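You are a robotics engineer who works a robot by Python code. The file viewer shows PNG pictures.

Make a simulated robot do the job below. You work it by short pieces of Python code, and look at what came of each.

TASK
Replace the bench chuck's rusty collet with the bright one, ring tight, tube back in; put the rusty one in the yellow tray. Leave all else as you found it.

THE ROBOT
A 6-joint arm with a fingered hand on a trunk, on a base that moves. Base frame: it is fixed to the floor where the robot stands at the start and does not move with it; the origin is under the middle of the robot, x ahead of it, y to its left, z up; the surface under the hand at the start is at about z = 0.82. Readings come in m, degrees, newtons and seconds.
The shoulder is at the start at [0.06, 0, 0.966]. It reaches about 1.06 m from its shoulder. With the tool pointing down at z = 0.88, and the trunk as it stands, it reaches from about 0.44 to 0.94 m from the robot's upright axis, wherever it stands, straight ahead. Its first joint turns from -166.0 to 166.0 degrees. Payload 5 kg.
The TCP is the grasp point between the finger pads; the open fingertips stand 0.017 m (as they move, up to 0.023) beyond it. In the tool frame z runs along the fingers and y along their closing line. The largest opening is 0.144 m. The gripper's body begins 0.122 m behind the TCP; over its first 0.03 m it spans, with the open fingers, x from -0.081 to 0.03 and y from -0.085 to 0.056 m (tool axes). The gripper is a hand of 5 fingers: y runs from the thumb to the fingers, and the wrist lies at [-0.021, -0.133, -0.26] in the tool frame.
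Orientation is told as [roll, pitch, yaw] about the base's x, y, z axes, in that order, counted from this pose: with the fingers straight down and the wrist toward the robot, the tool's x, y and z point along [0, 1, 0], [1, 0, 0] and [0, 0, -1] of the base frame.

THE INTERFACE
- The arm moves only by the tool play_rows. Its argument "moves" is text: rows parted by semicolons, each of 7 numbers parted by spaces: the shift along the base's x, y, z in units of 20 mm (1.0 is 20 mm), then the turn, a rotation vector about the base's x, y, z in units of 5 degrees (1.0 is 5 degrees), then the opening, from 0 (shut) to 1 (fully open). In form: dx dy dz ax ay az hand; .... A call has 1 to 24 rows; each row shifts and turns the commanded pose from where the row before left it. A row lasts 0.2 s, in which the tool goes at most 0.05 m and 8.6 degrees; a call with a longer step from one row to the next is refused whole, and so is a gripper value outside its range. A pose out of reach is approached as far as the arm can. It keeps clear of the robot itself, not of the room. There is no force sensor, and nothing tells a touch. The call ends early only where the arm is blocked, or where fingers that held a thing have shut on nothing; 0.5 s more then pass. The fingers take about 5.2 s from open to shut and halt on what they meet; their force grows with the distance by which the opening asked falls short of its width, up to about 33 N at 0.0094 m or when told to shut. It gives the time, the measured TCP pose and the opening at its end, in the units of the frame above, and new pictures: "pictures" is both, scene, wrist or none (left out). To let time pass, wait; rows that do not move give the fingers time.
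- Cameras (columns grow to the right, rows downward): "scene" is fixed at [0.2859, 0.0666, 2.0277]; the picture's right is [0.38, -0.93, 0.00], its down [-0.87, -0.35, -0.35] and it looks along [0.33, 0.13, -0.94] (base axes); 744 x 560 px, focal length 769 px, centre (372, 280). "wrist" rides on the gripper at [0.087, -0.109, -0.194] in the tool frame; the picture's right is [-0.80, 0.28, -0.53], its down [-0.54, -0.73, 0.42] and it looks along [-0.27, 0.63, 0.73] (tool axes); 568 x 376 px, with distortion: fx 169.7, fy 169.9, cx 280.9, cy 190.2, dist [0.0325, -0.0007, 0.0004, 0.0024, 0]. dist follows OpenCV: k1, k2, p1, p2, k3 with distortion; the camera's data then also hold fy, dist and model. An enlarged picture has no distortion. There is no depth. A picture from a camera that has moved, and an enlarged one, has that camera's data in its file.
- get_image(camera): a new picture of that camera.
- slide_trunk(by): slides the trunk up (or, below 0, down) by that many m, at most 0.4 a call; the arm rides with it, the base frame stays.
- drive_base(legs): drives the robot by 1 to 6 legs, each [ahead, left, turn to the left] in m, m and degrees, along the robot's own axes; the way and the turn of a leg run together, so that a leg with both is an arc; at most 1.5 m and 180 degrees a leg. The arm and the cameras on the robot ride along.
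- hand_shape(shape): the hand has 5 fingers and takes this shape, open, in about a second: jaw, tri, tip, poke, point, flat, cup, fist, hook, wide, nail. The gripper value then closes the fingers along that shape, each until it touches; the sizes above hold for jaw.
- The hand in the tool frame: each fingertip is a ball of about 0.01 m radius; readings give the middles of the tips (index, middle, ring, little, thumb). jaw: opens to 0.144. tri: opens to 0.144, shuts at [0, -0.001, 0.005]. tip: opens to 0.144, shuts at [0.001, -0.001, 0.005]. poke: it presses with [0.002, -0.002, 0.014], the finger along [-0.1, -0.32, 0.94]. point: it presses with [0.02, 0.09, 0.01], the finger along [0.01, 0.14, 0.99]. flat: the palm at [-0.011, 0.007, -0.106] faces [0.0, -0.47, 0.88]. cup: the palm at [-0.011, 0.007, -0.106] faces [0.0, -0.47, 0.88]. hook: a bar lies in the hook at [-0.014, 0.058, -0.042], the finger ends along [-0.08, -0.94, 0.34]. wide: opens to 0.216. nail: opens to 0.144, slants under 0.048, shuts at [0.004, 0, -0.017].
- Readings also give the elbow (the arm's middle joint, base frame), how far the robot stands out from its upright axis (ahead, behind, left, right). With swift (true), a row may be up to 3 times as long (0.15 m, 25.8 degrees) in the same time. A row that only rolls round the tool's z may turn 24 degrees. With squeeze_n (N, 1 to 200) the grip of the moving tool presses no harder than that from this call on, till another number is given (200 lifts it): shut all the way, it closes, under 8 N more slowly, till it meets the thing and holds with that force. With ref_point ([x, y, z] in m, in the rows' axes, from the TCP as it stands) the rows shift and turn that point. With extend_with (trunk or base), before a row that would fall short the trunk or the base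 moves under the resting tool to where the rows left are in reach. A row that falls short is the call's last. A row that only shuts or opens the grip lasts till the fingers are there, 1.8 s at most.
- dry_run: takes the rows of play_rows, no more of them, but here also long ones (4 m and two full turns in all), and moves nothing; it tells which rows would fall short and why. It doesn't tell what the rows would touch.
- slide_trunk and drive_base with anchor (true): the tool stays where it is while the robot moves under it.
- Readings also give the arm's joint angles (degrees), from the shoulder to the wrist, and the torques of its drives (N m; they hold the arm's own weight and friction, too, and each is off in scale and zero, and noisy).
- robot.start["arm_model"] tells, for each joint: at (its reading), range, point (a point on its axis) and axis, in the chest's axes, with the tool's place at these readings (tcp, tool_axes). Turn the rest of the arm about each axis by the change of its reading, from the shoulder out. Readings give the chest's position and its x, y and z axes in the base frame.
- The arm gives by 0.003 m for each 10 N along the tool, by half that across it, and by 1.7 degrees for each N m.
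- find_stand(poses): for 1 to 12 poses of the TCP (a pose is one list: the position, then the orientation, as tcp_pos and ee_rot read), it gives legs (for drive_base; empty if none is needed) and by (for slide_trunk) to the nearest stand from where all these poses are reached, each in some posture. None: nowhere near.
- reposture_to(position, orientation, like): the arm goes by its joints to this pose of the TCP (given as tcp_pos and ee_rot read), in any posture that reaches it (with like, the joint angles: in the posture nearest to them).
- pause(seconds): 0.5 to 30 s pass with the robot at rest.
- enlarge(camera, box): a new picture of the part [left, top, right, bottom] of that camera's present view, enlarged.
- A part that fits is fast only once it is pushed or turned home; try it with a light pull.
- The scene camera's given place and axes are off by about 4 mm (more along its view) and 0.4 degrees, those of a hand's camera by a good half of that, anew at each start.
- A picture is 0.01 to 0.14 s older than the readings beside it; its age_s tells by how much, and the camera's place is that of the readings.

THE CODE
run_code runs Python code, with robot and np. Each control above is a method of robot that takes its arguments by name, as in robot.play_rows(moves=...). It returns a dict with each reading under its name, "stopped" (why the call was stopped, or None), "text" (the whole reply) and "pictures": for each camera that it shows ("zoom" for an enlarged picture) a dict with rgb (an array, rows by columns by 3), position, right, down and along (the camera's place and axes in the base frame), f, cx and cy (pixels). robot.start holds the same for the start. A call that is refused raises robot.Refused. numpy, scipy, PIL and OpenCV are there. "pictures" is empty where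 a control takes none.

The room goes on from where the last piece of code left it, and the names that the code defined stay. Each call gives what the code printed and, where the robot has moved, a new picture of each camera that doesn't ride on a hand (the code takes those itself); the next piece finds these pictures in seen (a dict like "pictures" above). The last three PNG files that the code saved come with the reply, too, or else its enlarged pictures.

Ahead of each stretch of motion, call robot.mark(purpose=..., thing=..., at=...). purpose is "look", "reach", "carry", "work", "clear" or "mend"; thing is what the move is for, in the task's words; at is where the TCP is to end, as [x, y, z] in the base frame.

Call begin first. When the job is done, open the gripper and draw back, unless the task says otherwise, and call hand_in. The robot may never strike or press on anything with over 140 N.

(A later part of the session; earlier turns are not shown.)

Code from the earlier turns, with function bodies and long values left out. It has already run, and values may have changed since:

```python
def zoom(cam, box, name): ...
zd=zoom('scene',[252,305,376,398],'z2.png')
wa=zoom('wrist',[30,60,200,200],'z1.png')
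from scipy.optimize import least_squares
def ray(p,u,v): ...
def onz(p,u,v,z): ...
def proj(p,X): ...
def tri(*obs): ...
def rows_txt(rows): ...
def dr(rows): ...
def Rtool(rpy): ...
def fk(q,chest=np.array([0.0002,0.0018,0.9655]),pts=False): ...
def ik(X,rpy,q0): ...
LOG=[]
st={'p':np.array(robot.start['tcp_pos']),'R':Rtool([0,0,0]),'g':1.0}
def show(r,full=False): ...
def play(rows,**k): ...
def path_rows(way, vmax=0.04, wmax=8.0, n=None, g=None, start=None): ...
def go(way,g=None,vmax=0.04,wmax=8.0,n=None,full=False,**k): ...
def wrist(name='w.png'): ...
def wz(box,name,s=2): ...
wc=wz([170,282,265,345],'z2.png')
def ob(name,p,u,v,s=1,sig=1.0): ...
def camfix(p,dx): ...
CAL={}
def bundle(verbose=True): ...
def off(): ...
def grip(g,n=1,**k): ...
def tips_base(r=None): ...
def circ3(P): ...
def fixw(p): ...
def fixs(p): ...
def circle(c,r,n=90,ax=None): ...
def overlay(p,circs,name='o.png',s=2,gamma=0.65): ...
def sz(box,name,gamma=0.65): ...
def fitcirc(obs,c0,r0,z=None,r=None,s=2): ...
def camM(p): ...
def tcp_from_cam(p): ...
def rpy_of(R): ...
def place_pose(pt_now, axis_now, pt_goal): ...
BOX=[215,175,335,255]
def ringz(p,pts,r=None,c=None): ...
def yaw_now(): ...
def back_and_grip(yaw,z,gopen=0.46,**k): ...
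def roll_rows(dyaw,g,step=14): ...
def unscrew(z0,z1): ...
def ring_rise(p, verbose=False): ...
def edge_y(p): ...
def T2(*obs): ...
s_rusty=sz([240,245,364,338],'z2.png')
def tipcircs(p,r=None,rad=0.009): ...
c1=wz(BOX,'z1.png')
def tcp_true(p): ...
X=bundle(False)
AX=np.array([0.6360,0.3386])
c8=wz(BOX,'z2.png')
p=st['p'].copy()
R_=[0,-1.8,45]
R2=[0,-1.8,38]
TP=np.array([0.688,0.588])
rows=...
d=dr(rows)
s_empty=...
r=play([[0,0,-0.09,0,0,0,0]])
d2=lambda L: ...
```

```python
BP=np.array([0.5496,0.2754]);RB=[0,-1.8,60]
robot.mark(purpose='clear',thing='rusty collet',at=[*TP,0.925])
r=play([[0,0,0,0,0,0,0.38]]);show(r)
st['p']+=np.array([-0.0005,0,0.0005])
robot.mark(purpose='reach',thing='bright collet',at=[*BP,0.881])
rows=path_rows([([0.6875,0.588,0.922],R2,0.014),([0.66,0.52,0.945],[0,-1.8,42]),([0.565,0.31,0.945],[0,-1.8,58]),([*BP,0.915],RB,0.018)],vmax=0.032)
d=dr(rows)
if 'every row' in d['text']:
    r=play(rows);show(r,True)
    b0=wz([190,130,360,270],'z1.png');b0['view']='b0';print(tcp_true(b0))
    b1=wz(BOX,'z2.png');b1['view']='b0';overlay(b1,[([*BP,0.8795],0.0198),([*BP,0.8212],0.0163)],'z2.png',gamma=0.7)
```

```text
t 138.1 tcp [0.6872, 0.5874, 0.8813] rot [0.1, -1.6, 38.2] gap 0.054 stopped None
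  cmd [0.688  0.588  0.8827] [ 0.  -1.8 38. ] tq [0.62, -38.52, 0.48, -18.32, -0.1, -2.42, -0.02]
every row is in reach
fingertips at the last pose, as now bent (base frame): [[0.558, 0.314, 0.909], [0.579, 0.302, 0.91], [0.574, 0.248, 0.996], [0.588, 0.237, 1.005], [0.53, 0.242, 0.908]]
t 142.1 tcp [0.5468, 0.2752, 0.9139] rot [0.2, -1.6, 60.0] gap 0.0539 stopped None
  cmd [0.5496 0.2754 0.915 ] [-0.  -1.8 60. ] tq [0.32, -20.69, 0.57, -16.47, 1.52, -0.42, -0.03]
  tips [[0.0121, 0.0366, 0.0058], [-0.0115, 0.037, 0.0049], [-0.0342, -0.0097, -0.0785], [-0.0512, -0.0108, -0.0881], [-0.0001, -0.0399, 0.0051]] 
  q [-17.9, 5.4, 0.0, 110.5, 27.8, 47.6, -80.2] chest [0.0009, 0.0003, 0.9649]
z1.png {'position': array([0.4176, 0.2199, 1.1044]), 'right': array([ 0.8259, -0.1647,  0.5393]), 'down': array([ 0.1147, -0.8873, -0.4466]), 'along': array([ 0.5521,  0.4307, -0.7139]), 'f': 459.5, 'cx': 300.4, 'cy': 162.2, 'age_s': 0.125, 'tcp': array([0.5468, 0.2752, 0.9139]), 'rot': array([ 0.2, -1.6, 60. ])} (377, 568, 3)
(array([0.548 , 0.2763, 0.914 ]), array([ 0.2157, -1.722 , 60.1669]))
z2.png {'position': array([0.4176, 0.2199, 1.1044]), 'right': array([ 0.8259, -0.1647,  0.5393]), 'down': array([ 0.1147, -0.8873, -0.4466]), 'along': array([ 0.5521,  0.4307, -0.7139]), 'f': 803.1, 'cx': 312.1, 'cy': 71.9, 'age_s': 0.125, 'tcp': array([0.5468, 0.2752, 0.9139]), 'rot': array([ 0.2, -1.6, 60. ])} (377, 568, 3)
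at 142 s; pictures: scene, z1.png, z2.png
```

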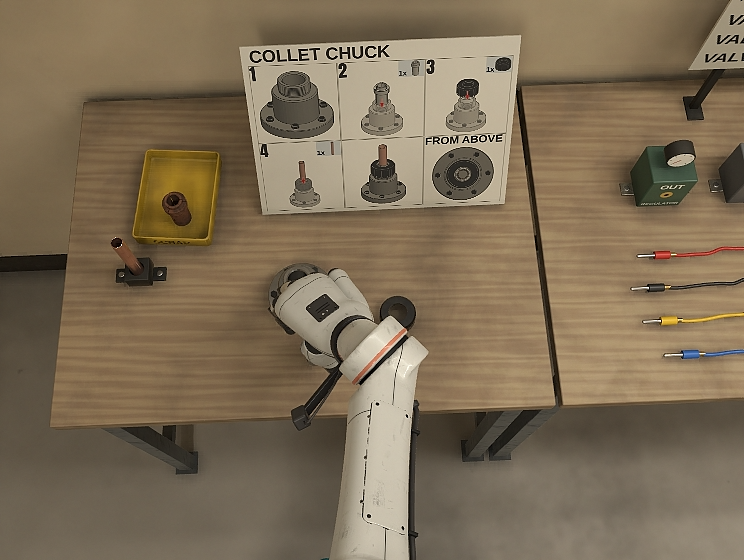

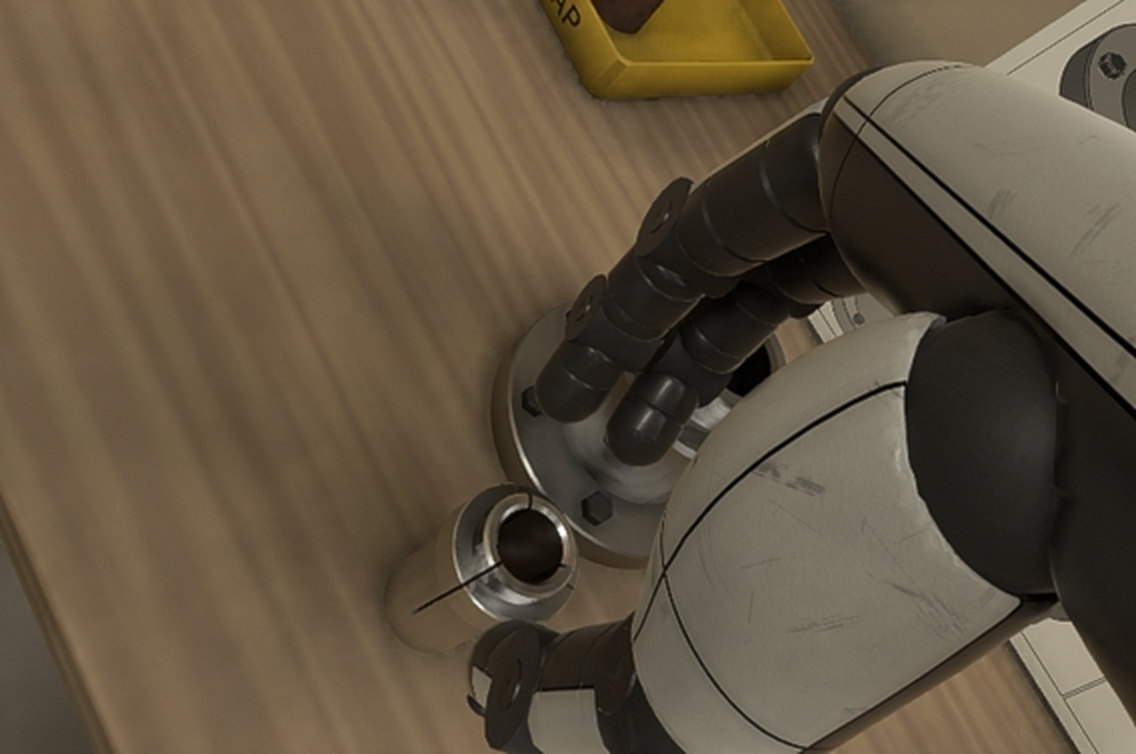

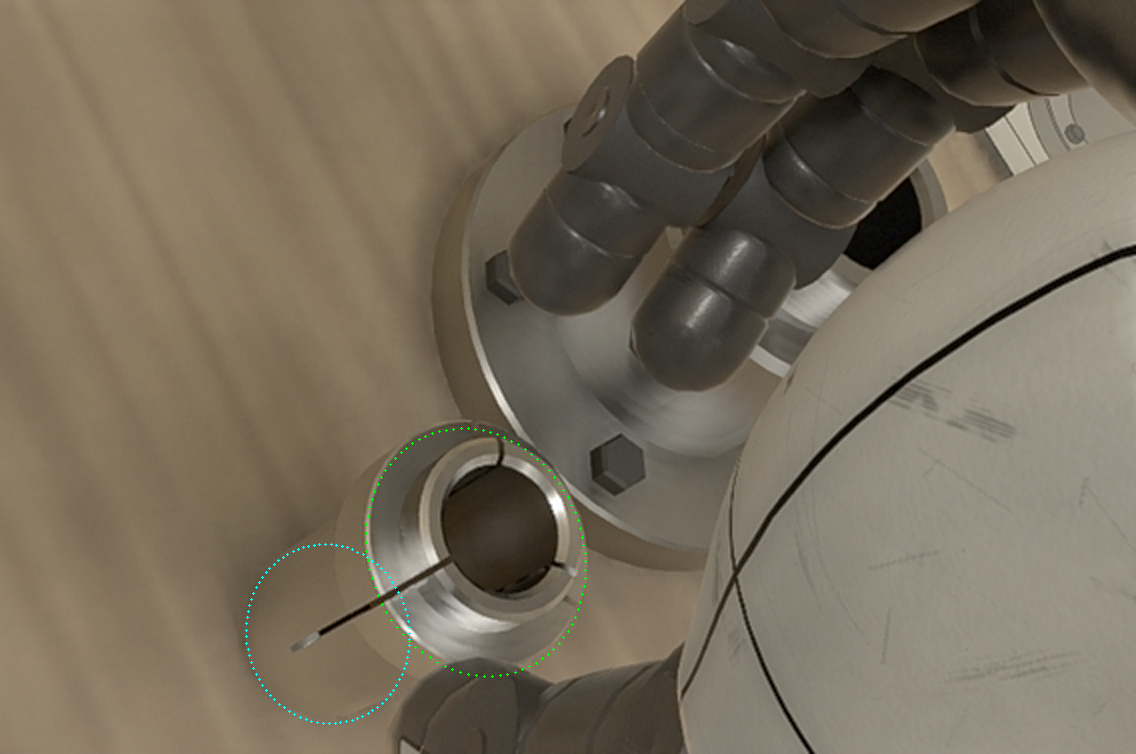

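```python
def locate(p,picks,sig=0.7):
    # refine this view's pose on known points, leaving the map as it is
    K=CAL['X'];pts=[(K[n],(np.array(a)+.5)/2-.5) for n,a in picks.items()]
    def f(v):
        q=camfix(p,CAL['w']+v);return np.r_[np.concatenate([(proj(q,P)[0]-uv)/sig for P,uv in pts]),v/[.0006,.0006,.0006,.0012,.0012,.0012]]
    so=least_squares(f,np.zeros(6),x_scale=1e-3);chi=2*so.cost;print('locate chi2',round(chi,1),so.x)
    assert chi<30
    CAL['V'][p['view']]=so.x;t=tcp_true(p);print('  true tcp',t,'read',p['tcp'],'cmd',st['p']);return t
t,rr=locate(b1,dict(LR=(622,462),ctop=(500,529),cs1=(383,595),cs2=(579,603)),sig=1.5)
st['p']=0.7*t+0.3*b1['tcp'];print(st['p'])
rows=path_rows([([*BP,0.8808],RB)],vmax=0.01,g=0.33)+[[0,0,0,0,0,0,0.33],[0,0,0,0,0,0,0]]
r=play(rows,squeeze_n=25);show(r,True);print(tips_base(),circ3(tips_base()))
b2=wz(BOX,'z2.png');b2['view']='b2';overlay(b2,[([*BP,0.8795],0.0198),([*BP,0.8212],0.0163)],'z2.png',gamma=0.7);print(tcp_true(b2))
```

```text
locate chi2 7.7 [ 0.0004  0.0006 -0.0001 -0.0006  0.0003 -0.0001]
  true tcp (array([0.5483, 0.2755, 0.9139]), array([ 0.1902, -1.6995, 60.145 ])) read [0.5468 0.2752 0.9139] cmd [0.5496 0.2754 0.915 ]
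[0.5479 0.2754 0.9139]
t 144.9 tcp [0.5506, 0.2736, 0.8791] rot [0.3, -1.5, 60.0] gap 0.0294 stopped None
  cmd [0.5496 0.2754 0.8808] [-0.  -1.8 60. ] tq [0.03, -21.8, 0.76, -16.81, 1.34, -0.58, -0.04]
  tips [[0.0127, 0.023, 0.0059], [-0.0136, 0.0222, 0.0048], [-0.0352, -0.0098, -0.0863], [-0.0517, -0.0099, -0.094], [-0.0001, -0.0278, 0.004]] 
  q [-17.7, 7.9, 0.0, 112.5, 32.5, 43.8, -84.0] chest [0.001, 0.0003, 0.9649]
[[0.5511 0.3    0.8739]
 [0.5735 0.2861 0.8748]
 [0.5368 0.2496 0.8744]] (array([0.5499, 0.2731]), np.float64(0.026933053957385194))
z2.png {'position': array([0.4209, 0.2174, 1.0689]), 'right': array([ 0.827 , -0.1645,  0.5377]), 'down': array([ 0.1133, -0.8878, -0.446 ]), 'along': array([ 0.5507,  0.4297, -0.7156]), 'f': 803.1, 'cx': 312.1, 'cy': 71.9, 'age_s': 0.096, 'tcp': array([0.5506, 0.2736, 0.8791]), 'rot': array([ 0.3, -1.5, 60. ])} (377, 568, 3)
(array([0.5509, 0.2735, 0.8781]), array([ 0.2961, -1.6083, 60.1387]))
at 145 s; pictures: scene, z2.png
```

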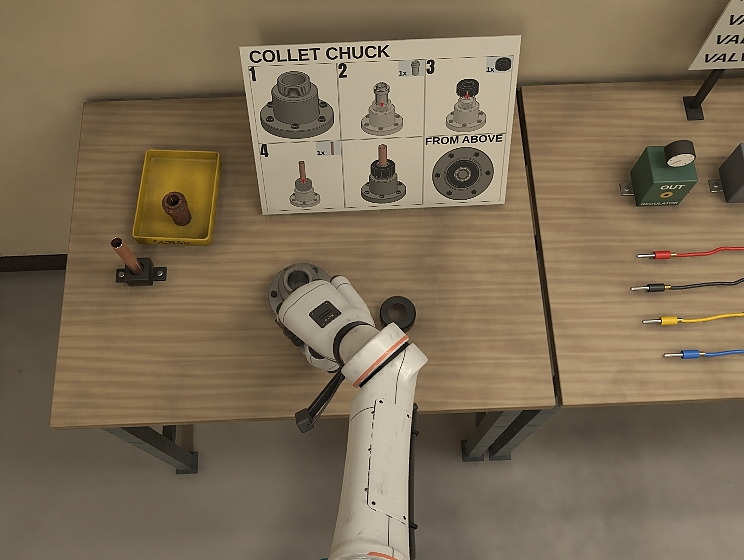

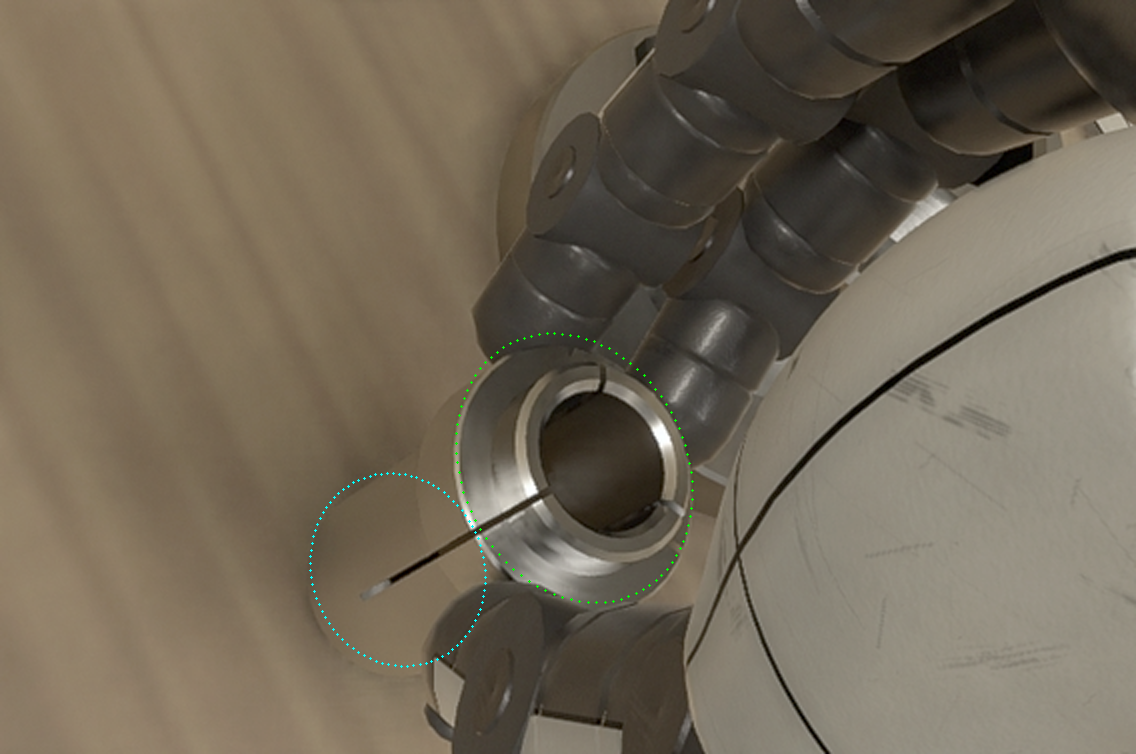

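```python
st['p']=np.array([0.5505,0.2743,0.8795])
RI=[0,-1.8,115]
robot.mark(purpose='carry',thing='bright collet',at=[*AX,0.911])
p=st['p'].copy()
rows=path_rows([(p+[0,0,0.012],RB,0.006),([0.556,0.28,0.95],[0,-1.8,72],0.022),([0.59,0.305,0.975],[0,-1.8,92],0.02),([0.63,0.334,0.974],[0,-1.8,112],0.02),([*AX,0.966],RI,0.007)])
d=dr(rows)
if 'every row' in d['text']:
    r=play(rows);show(r,True);print(circ3(tips_base()))
    BOX2=[207,185,317,258]
    b3=wz(BOX2,'z1.png');b3['view']='b3';overlay(b3,[],'z1.png',gamma=0.7);print(tcp_true(b3))
    s3=sz([250,235,343,305],'z2.png',gamma=0.7)
    for n in ('L','LL','LR','R'): print(n,(proj(fixw(b3),X[n])+.5)*2-.5)
```

```text
every row is in reach
fingertips at the last pose, as now bent (base frame): [[0.615, 0.355, 0.963], [0.639, 0.365, 0.963], [0.674, 0.343, 1.053], [0.689, 0.35, 1.061], [0.649, 0.314, 0.963]]
t 148.1 tcp [0.638, 0.3401, 0.9692] rot [0.3, -1.8, 115.2] gap 0.0288 stopped None
  cmd [0.636  0.3386 0.966 ] [  0.   -1.8 115. ] tq [1.05, -35.93, 0.42, -15.89, 2.61, 1.55, 0.05]
  tips [[0.0131, 0.0243, 0.0057], [-0.0131, 0.0229, 0.0046], [-0.0354, -0.0064, -0.093], [-0.0512, -0.007, -0.1], [0.0001, -0.0269, 0.0038]] 
  q [-18.5, 46.0, 0.0, 43.6, -0.2, 116.2, -133.6] chest [0.0007, 0.0003, 0.9649]
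(array([0.6367, 0.3397]), np.float64(0.026991634296157013))
z1.png {'position': array([0.6093, 0.1993, 1.1589]), 'right': array([0.611 , 0.5817, 0.537 ]), 'down': array([ 0.7907, -0.4147, -0.4503]), 'along': array([-0.0393,  0.6997, -0.7133]), 'f': 879.0, 'cx': 381.5, 'cy': 27.3, 'age_s': 0.116, 'tcp': array([0.638 , 0.3401, 0.9692]), 'rot': array([  0.3,  -1.8, 115.2])} (377, 568, 3)
(array([0.637 , 0.3385, 0.9684]), array([  0.4276,  -1.8605, 115.1608]))
L [[443.3523 421.7028]]
LL [[219.8144 420.2421]]
LR [[ 93.6593 643.3524]]
R [[231.9588 875.5522]]
at 148 s; pictures: scene, z1.png, z2.png
```

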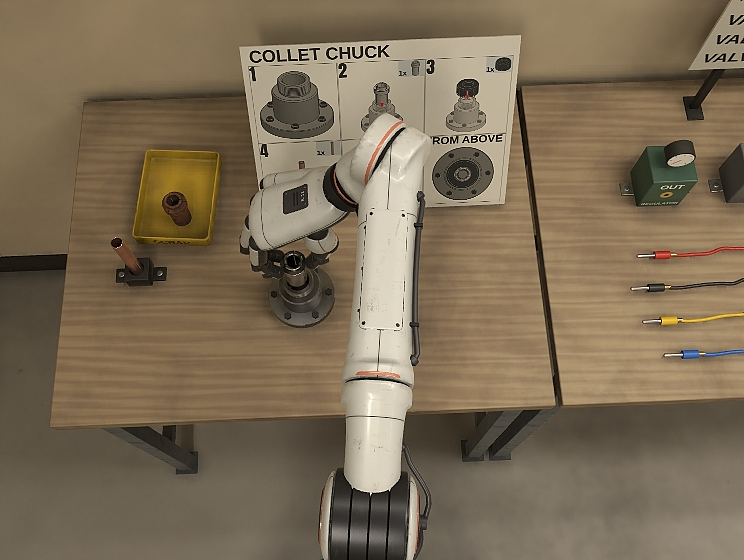

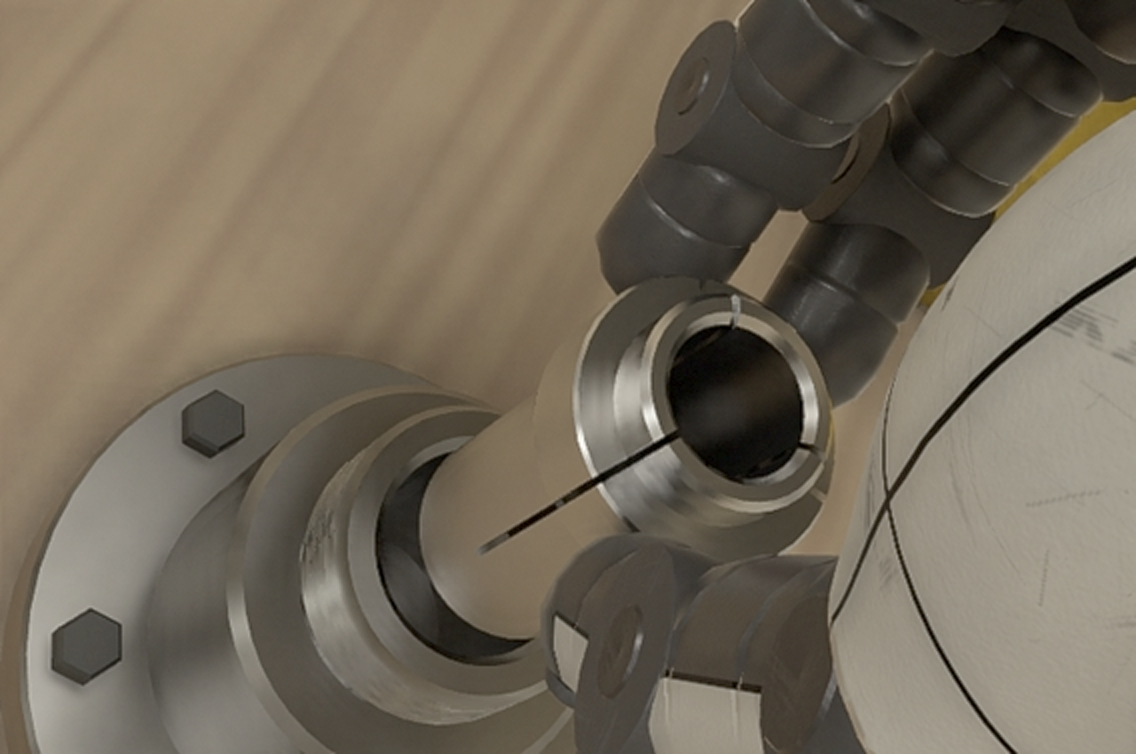

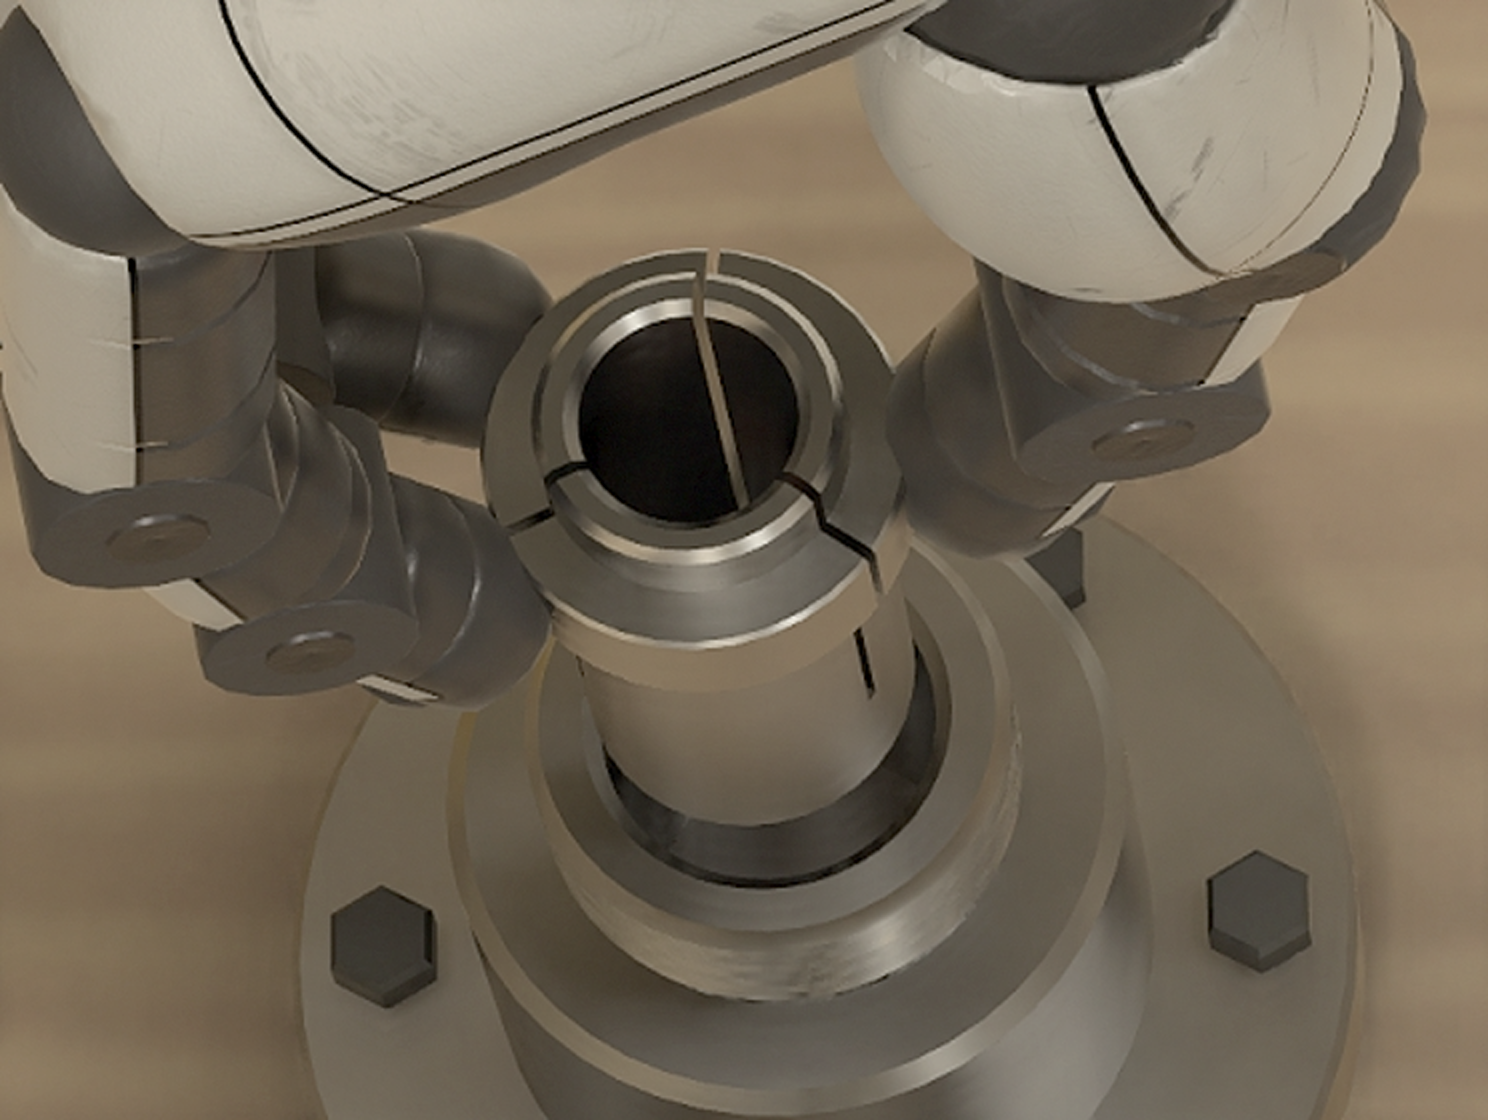

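```python
t,rr=locate(b3,dict(LL=(216,420),LR=(90,642)))
print('end',fitcirc([(s3,[(605,745),(640,790),(690,818),(755,827),(820,810),(875,768),(908,715)]),(b3,[(447,456),(426,485),(419,530),(430,578),(462,618),(500,637),(530,639)])],[0.636,0.339,0.91],0.016))
print('top bore',fitcirc([(s3,[(578,420),(610,345),(685,315),(765,345),(800,415),(770,490),(690,523),(612,495)]),(b3,[(666,385),(680,345),(720,325),(775,350),(805,415),(792,460),(750,481),(695,452)])],[0.636,0.339,0.97],0.01))
print('flange',fitcirc([(s3,[(480,450),(560,610),(690,650),(820,608),(780,264),(620,262),(860,325)]),(b3,[(572,395),(590,325),(640,283),(585,460),(620,518),(790,547),(832,440)])],[0.636,0.339,0.97],0.02))
print('mouth',fitcirc([(s3,[(610,812),(670,867),(765,889),(860,864),(925,805),(953,715)]),(b3,[(375,545),(385,495),(415,455),(465,436),(388,600),(425,645),(485,666),(525,655)])],[0.636,0.339,0.9],0.018))
print('slit',T2((s3,870,696),(b3,481,552)),T2((s3,869,556),(b3,596,482)))
```

```text
locate chi2 1.2 [ 0.0004  0.0001  0.     -0.0001  0.0005 -0.0002]
  true tcp (array([0.6375, 0.3388, 0.9686]), array([  0.397 ,  -1.8704, 115.1524])) read [0.638  0.3401 0.9692] cmd [0.636  0.3386 0.966 ]
end (array([0.637 , 0.34  , 0.9064, 0.0162]), 9e-05)
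top bore (array([0.6365, 0.3393, 0.974 , 0.0104]), 0.00019)
flange (array([0.6365, 0.3396, 0.9662, 0.0201]), 0.00016)
mouth (array([0.6361, 0.3387, 0.8979, 0.0182]), 0.0001)
slit (array([0.634 , 0.3245, 0.9231]), [0.0003, 0.0003]) (array([0.6329, 0.3201, 0.9659]), [0.0001, 0.0001])
at 148 s; pictures: none, as the robot has not moved
```

```python
end=np.array([0.637,0.340,0.9064]);top=np.array([0.6365,0.3394,0.974])
pA,rA=place_pose(end,top-end,[0.6359,0.3386,0.902]);print(pA,rA)
tq0=np.array(LOG[-1]['joint torques'])
r=go([(pA,rA,0.002),(pA+[0,0,-0.014],rA,0.0025)],full=True)
b4=wz(BOX2,'z1.png');b4['view']='b4';overlay(b4,[],'z1.png',gamma=0.7);print(tcp_true(b4))
dt=np.array(r['joint torques'])-tq0;print(dt)
if dt[1]<2.5 and dt[3]<1.5:
    r=go([(pA+[0,0,-0.0505],rA,0.006)],full=True)
    b5=wz(BOX,'z1.png');b5['view']='b5';overlay(b5,[],'z1.png',gamma=0.7);print(tcp_true(b5))
s4=sz([240,245,364,338],'z2.png',gamma=0.7)
```

```text
[0.6353 0.3377 0.9616] [  0.5992  -1.5181 114.9827]
t 150.3 tcp [0.6377, 0.3386, 0.9495] rot [0.8, -1.5, 115.0] gap 0.0287 stopped None
  cmd [0.6353 0.3377 0.9476] [  0.6   -1.52 114.98] tq [0.82, -36.88, 0.5, -16.36, 2.62, 1.59, 0.06]
  tips [[0.012, 0.0248, 0.0063], [-0.0121, 0.0222, 0.0051], [-0.0362, -0.0058, -0.0929], [-0.0531, -0.0078, -0.0997], [-0.0003, -0.0273, 0.0043]] 
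  q [-18.6, 45.8, 0.0, 46.4, 0.8, 113.6, -133.5] chest [0.0008, 0.0004, 0.9649]
z1.png {'position': array([0.6097, 0.2004, 1.142 ]), 'right': array([0.613 , 0.5858, 0.5301]), 'down': array([ 0.789 , -0.4189, -0.4495]), 'along': array([-0.0412,  0.6939, -0.7189]), 'f': 879.0, 'cx': 381.5, 'cy': 27.3, 'age_s': 0.106, 'tcp': array([0.6377, 0.3386, 0.9495]), 'rot': array([  0.8,  -1.5, 115. ])} (377, 568, 3)
(array([0.6369, 0.3381, 0.9503]), array([  0.7986,  -1.5125, 115.1176]))
[-0.23 -0.95  0.08 -0.47  0.01  0.04  0.01]
t 152.2 tcp [0.6359, 0.3389, 0.9153] rot [0.7, -1.7, 115.1] gap 0.0289 stopped None
  cmd [0.6353 0.3377 0.9111] [  0.6   -1.52 114.98] tq [1.61, -32.07, 0.52, -13.49, 1.43, 1.03, 0.02]
  tips [[0.012, 0.0248, 0.0063], [-0.0121, 0.0222, 0.0051], [-0.0362, -0.0058, -0.0929], [-0.0531, -0.0078, -0.0997], [-0.0003, -0.0273, 0.0043]] 
  q [-18.5, 45.7, 0.0, 51.5, 3.8, 108.0, -133.8] chest [0.0006, 0.0003, 0.9651]
z1.png {'position': array([0.61  , 0.1991, 1.1068]), 'right': array([0.6141, 0.5836, 0.5314]), 'down': array([ 0.7882, -0.4186, -0.4511]), 'along': array([-0.0408,  0.6957, -0.7171]), 'f': 803.1, 'cx': 312.1, 'cy': 71.9, 'age_s': 0.098, 'tcp': array([0.6359, 0.3389, 0.9153]), 'rot': array([  0.7,  -1.7, 115.1])} (377, 568, 3)
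(array([0.6372, 0.3372, 0.9154]), array([  0.7655,  -1.6639, 115.0485]))
at 152 s; pictures: scene, z1.png, z2.png
```

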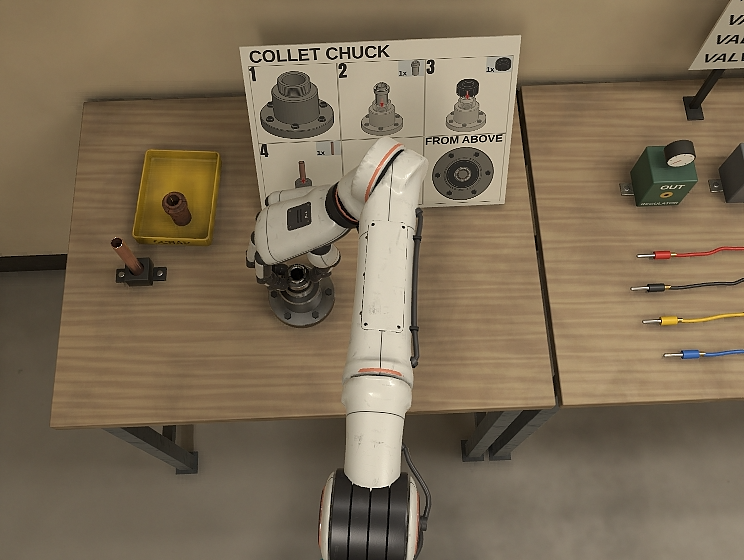

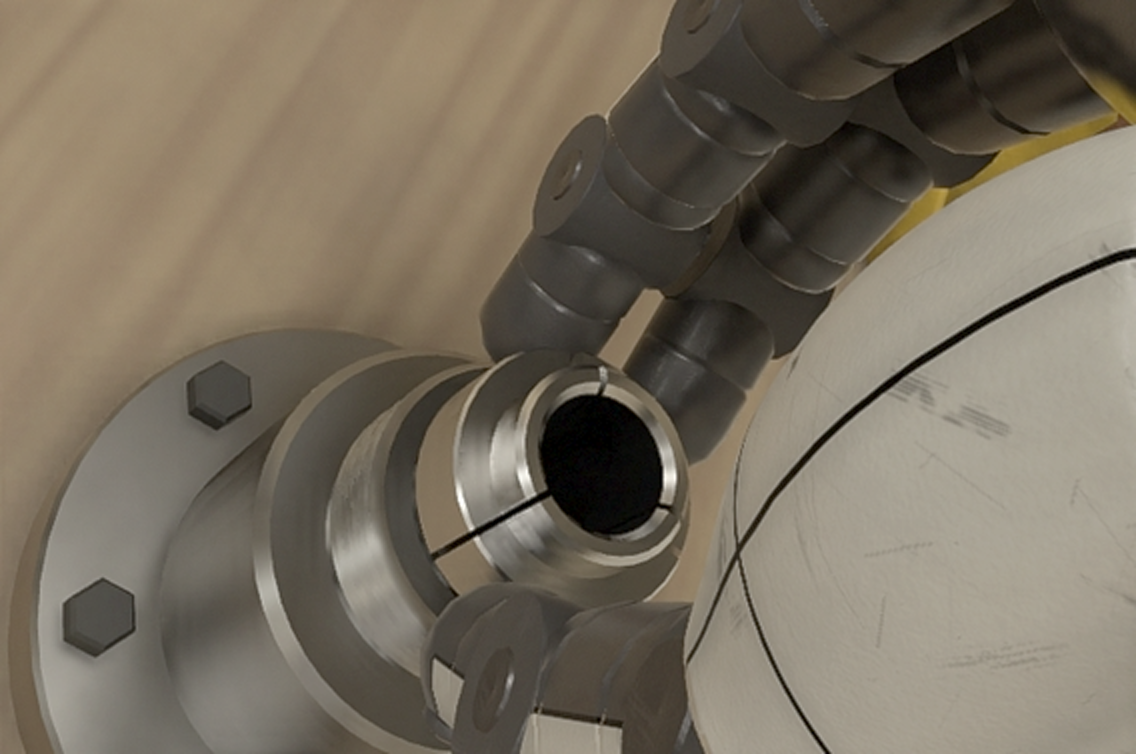

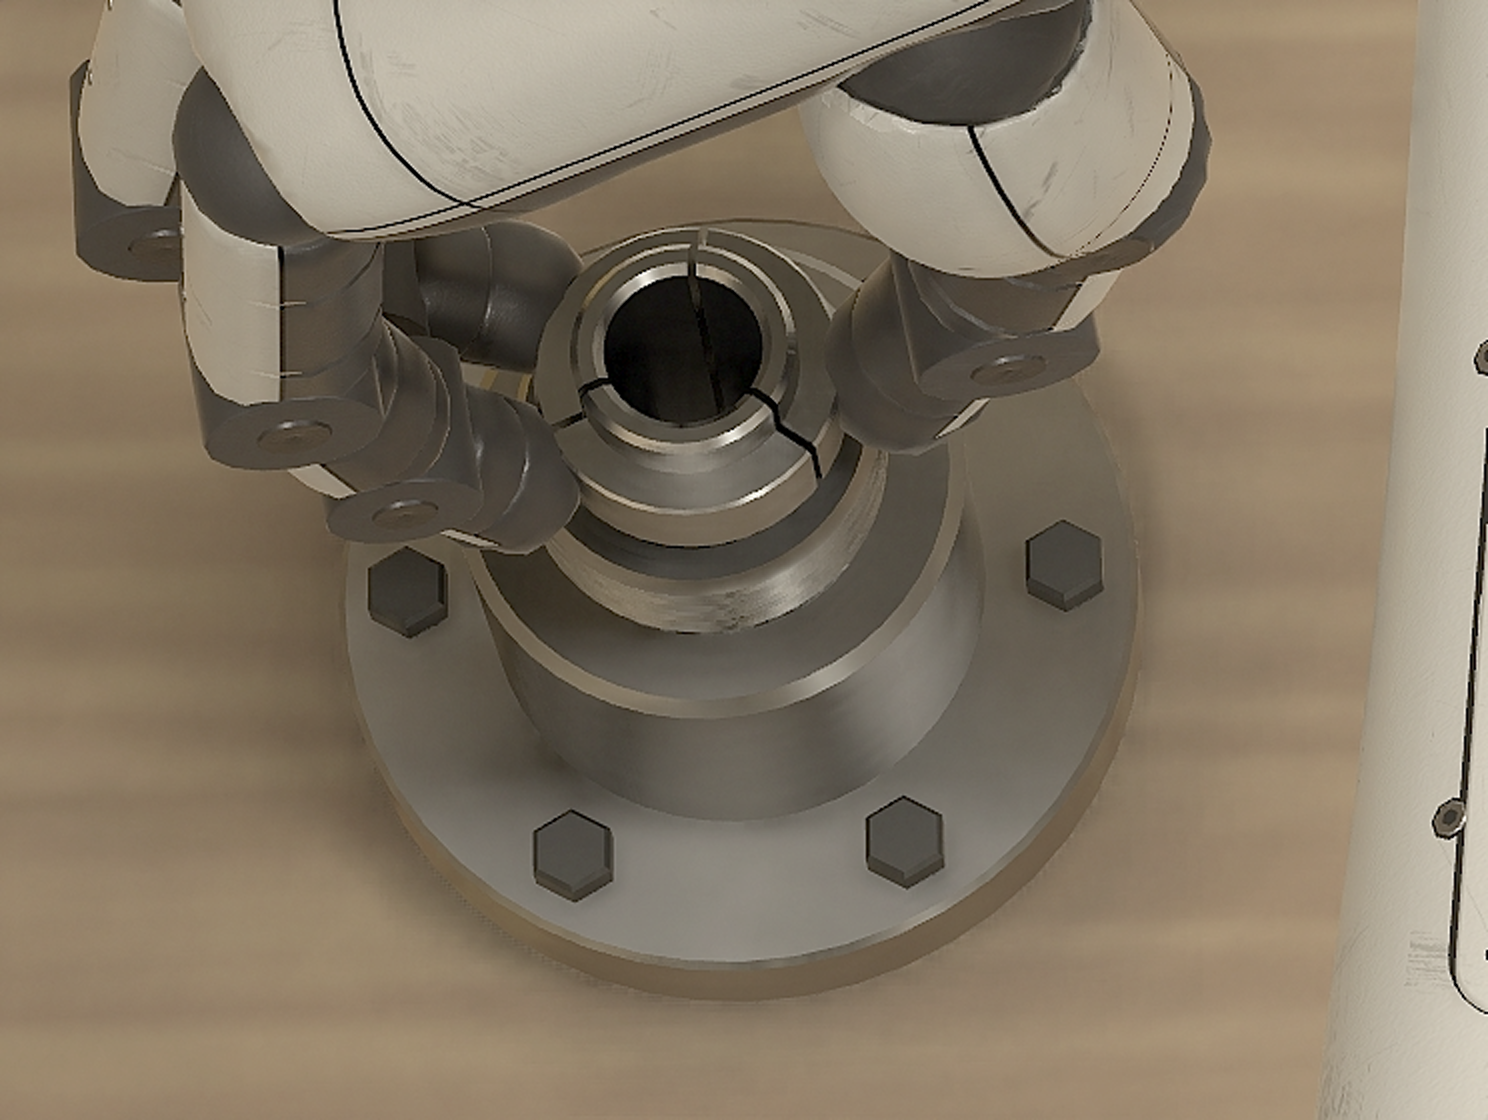

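```python
t,rr=locate(b5,dict(LL=(223,391),LR=(103,613)))
print('top bore',fitcirc([(s4,[(604,350),(627,297),(682,275),(738,297),(763,347),(740,402),(685,424),(628,403)]),(b5,[(540,450),(552,413),(590,394),(637,417),(664,475),(652,518),(613,535),(565,508)])],[0.636,0.339,0.92],0.01))
print('rusty seated bore',fitcirc([(s_rusty,[(607,374),(630,320),(685,297),(741,319),(765,369),(742,423),(687,446),(630,425)]),(c1,[(540,455),(552,415),(590,397),(635,420),(661,478),(648,522),(612,539),(565,512)])],[0.636,0.339,0.92],0.01))
print('slit',T2((s4,812,449),(b5,473,535)))
```

```text
locate chi2 3.1 [ 0.0006 -0.0006  0.0002  0.0007  0.0007  0.    ]
  true tcp (array([0.6371, 0.3381, 0.916 ]), array([  0.748 ,  -1.7197, 115.0501])) read [0.6359 0.3389 0.9153] cmd [0.6353 0.3377 0.9111]
top bore (array([0.6367, 0.3383, 0.9218, 0.0102]), 0.00017)
rusty seated bore (array([0.6354, 0.3382, 0.9183, 0.0101]), 0.00049)
slit (array([0.6327, 0.3191, 0.9142]), [0.0001, 0.0001])
at 152 s; pictures: none, as the robot has not moved
```

```python
robot.mark(purpose='work',thing='bright collet',at=[*AX,0.9115])
p=st['p'].copy()
r=go([(p+[-0.0007,0,-0.007],rA,0.002)],full=True)
b6=wz(BOX,'z1.png');b6['view']='b6';overlay(b6,[],'z1.png',gamma=0.7);print(tcp_true(b6))
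s5=sz([240,245,364,338],'z2.png',gamma=0.7)
```

```text
t 153.3 tcp [0.6361, 0.3399, 0.9148] rot [0.3, -1.9, 115.1] gap 0.0293 stopped None
  cmd [0.6346 0.3377 0.9041] [  0.6   -1.52 114.98] tq [1.05, -25.74, 0.97, -10.47, 0.56, 0.19, -0.11]
  tips [[0.0123, 0.023, 0.0059], [-0.0116, 0.0223, 0.0051], [-0.0362, -0.0058, -0.0929], [-0.0531, -0.0078, -0.0997], [-0.0003, -0.0273, 0.0043]] 
  q [-18.5, 45.4, 0.0, 52.2, 4.5, 107.2, -133.8] chest [0.001, 0.0001, 0.9665]
z1.png {'position': array([0.6085, 0.2001, 1.1053]), 'right': array([0.6108, 0.5802, 0.5388]), 'down': array([ 0.7909, -0.4141, -0.4507]), 'along': array([-0.0384,  0.7014, -0.7117]), 'f': 803.1, 'cx': 312.1, 'cy': 71.9, 'age_s': 0.127, 'tcp': array([0.6361, 0.3399, 0.9148]), 'rot': array([  0.3,  -1.9, 115.1])} (377, 568, 3)
(array([0.6365, 0.3398, 0.9152]), array([  0.3309,  -1.9613, 115.1371]))
at 153 s; pictures: scene, z1.png, z2.png
```

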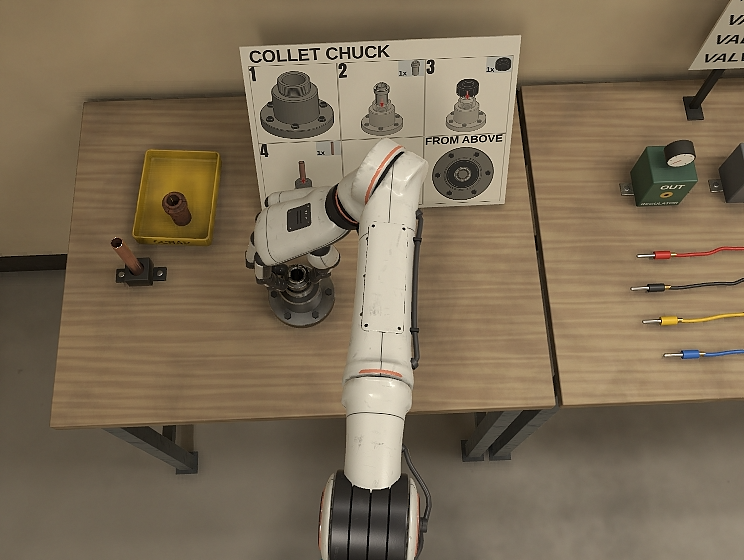

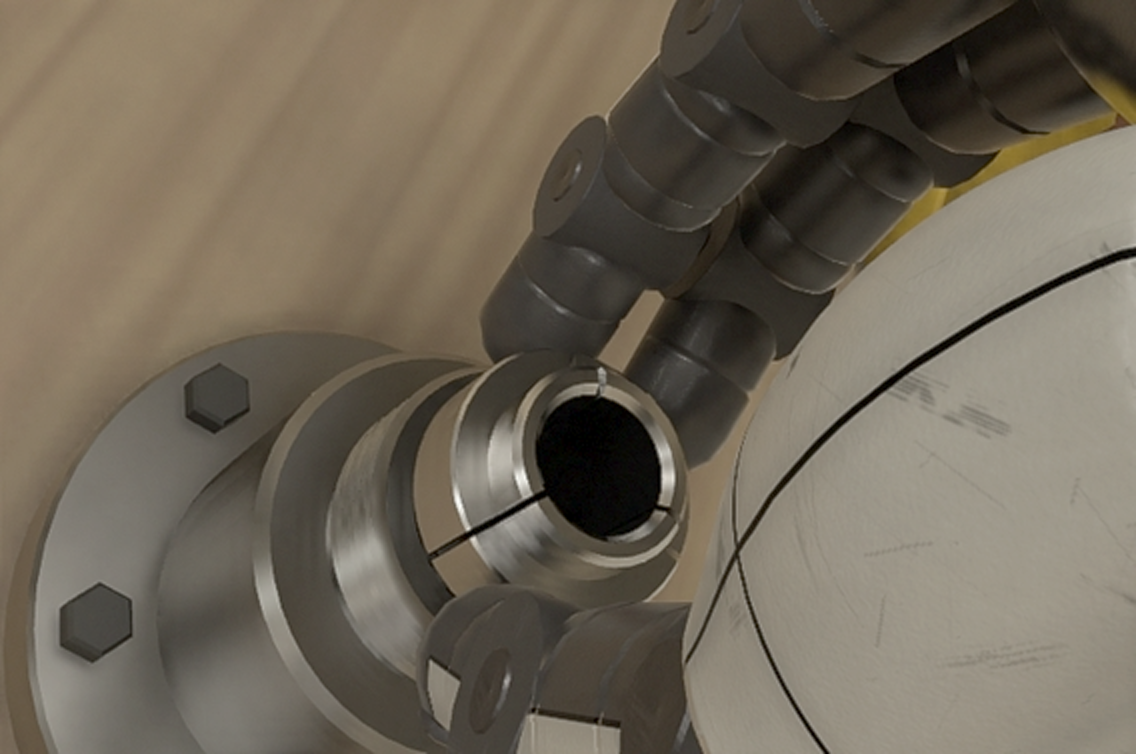

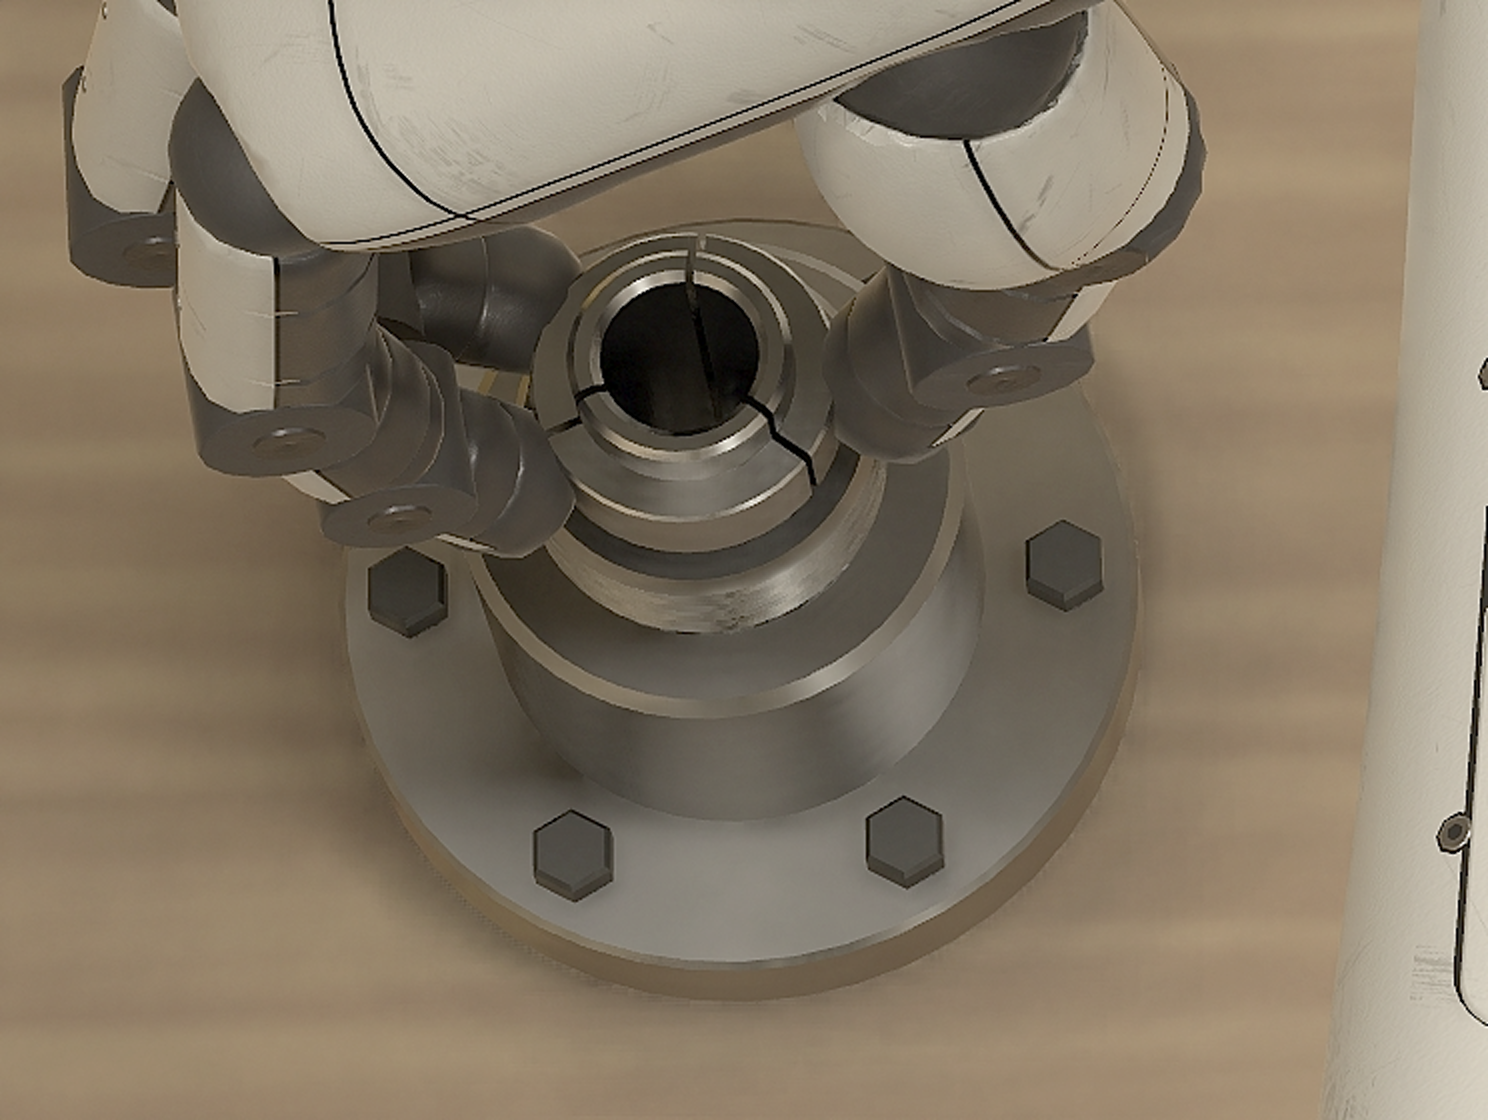

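```python
robot.mark(purpose='clear',thing='bright collet',at=[*AX,0.916])
p=st['p'].copy()
rows=path_rows([(p+[0.0003,0,0.0075],rA,0.004)])+[[0,0,0,0,0,0,0.33]]
r=play(rows);show(r,True)
b7=wz(BOX,'z1.png');b7['view']='b7';overlay(b7,[],'z1.png',gamma=0.7);print(tcp_true(b7))
s6=sz([240,245,364,338],'z2.png',gamma=0.7)
```

```text
t 155.6 tcp [0.6355, 0.3381, 0.9146] rot [0.8, -1.3, 115.1] gap 0.0488 stopped None
  cmd [0.6349 0.3377 0.9116] [  0.6   -1.52 114.98] tq [0.42, -34.27, 0.53, -15.5, 2.3, 1.34, 0.04]
  tips [[0.0133, 0.034, 0.0058], [-0.0121, 0.0341, 0.0054], [-0.0356, -0.0107, -0.0829], [-0.0522, -0.0111, -0.0907], [0.0003, -0.0356, 0.0036]] 
  q [-18.6, 45.6, 0.0, 51.7, 3.6, 107.9, -133.7] chest [0.0028, 0.001, 0.9662]
z1.png {'position': array([0.6095, 0.1985, 1.1058]), 'right': array([0.6132, 0.5867, 0.5289]), 'down': array([ 0.7888, -0.4191, -0.4496]), 'along': array([-0.0421,  0.6929, -0.7198]), 'f': 803.1, 'cx': 312.1, 'cy': 71.9, 'age_s': 0.101, 'tcp': array([0.6355, 0.3381, 0.9146]), 'rot': array([  0.8,  -1.3, 115.1])} (377, 568, 3)
(array([0.6365, 0.3359, 0.9139]), array([  0.8719,  -1.4655, 115.1402]))
at 156 s; pictures: scene, z1.png, z2.png
```

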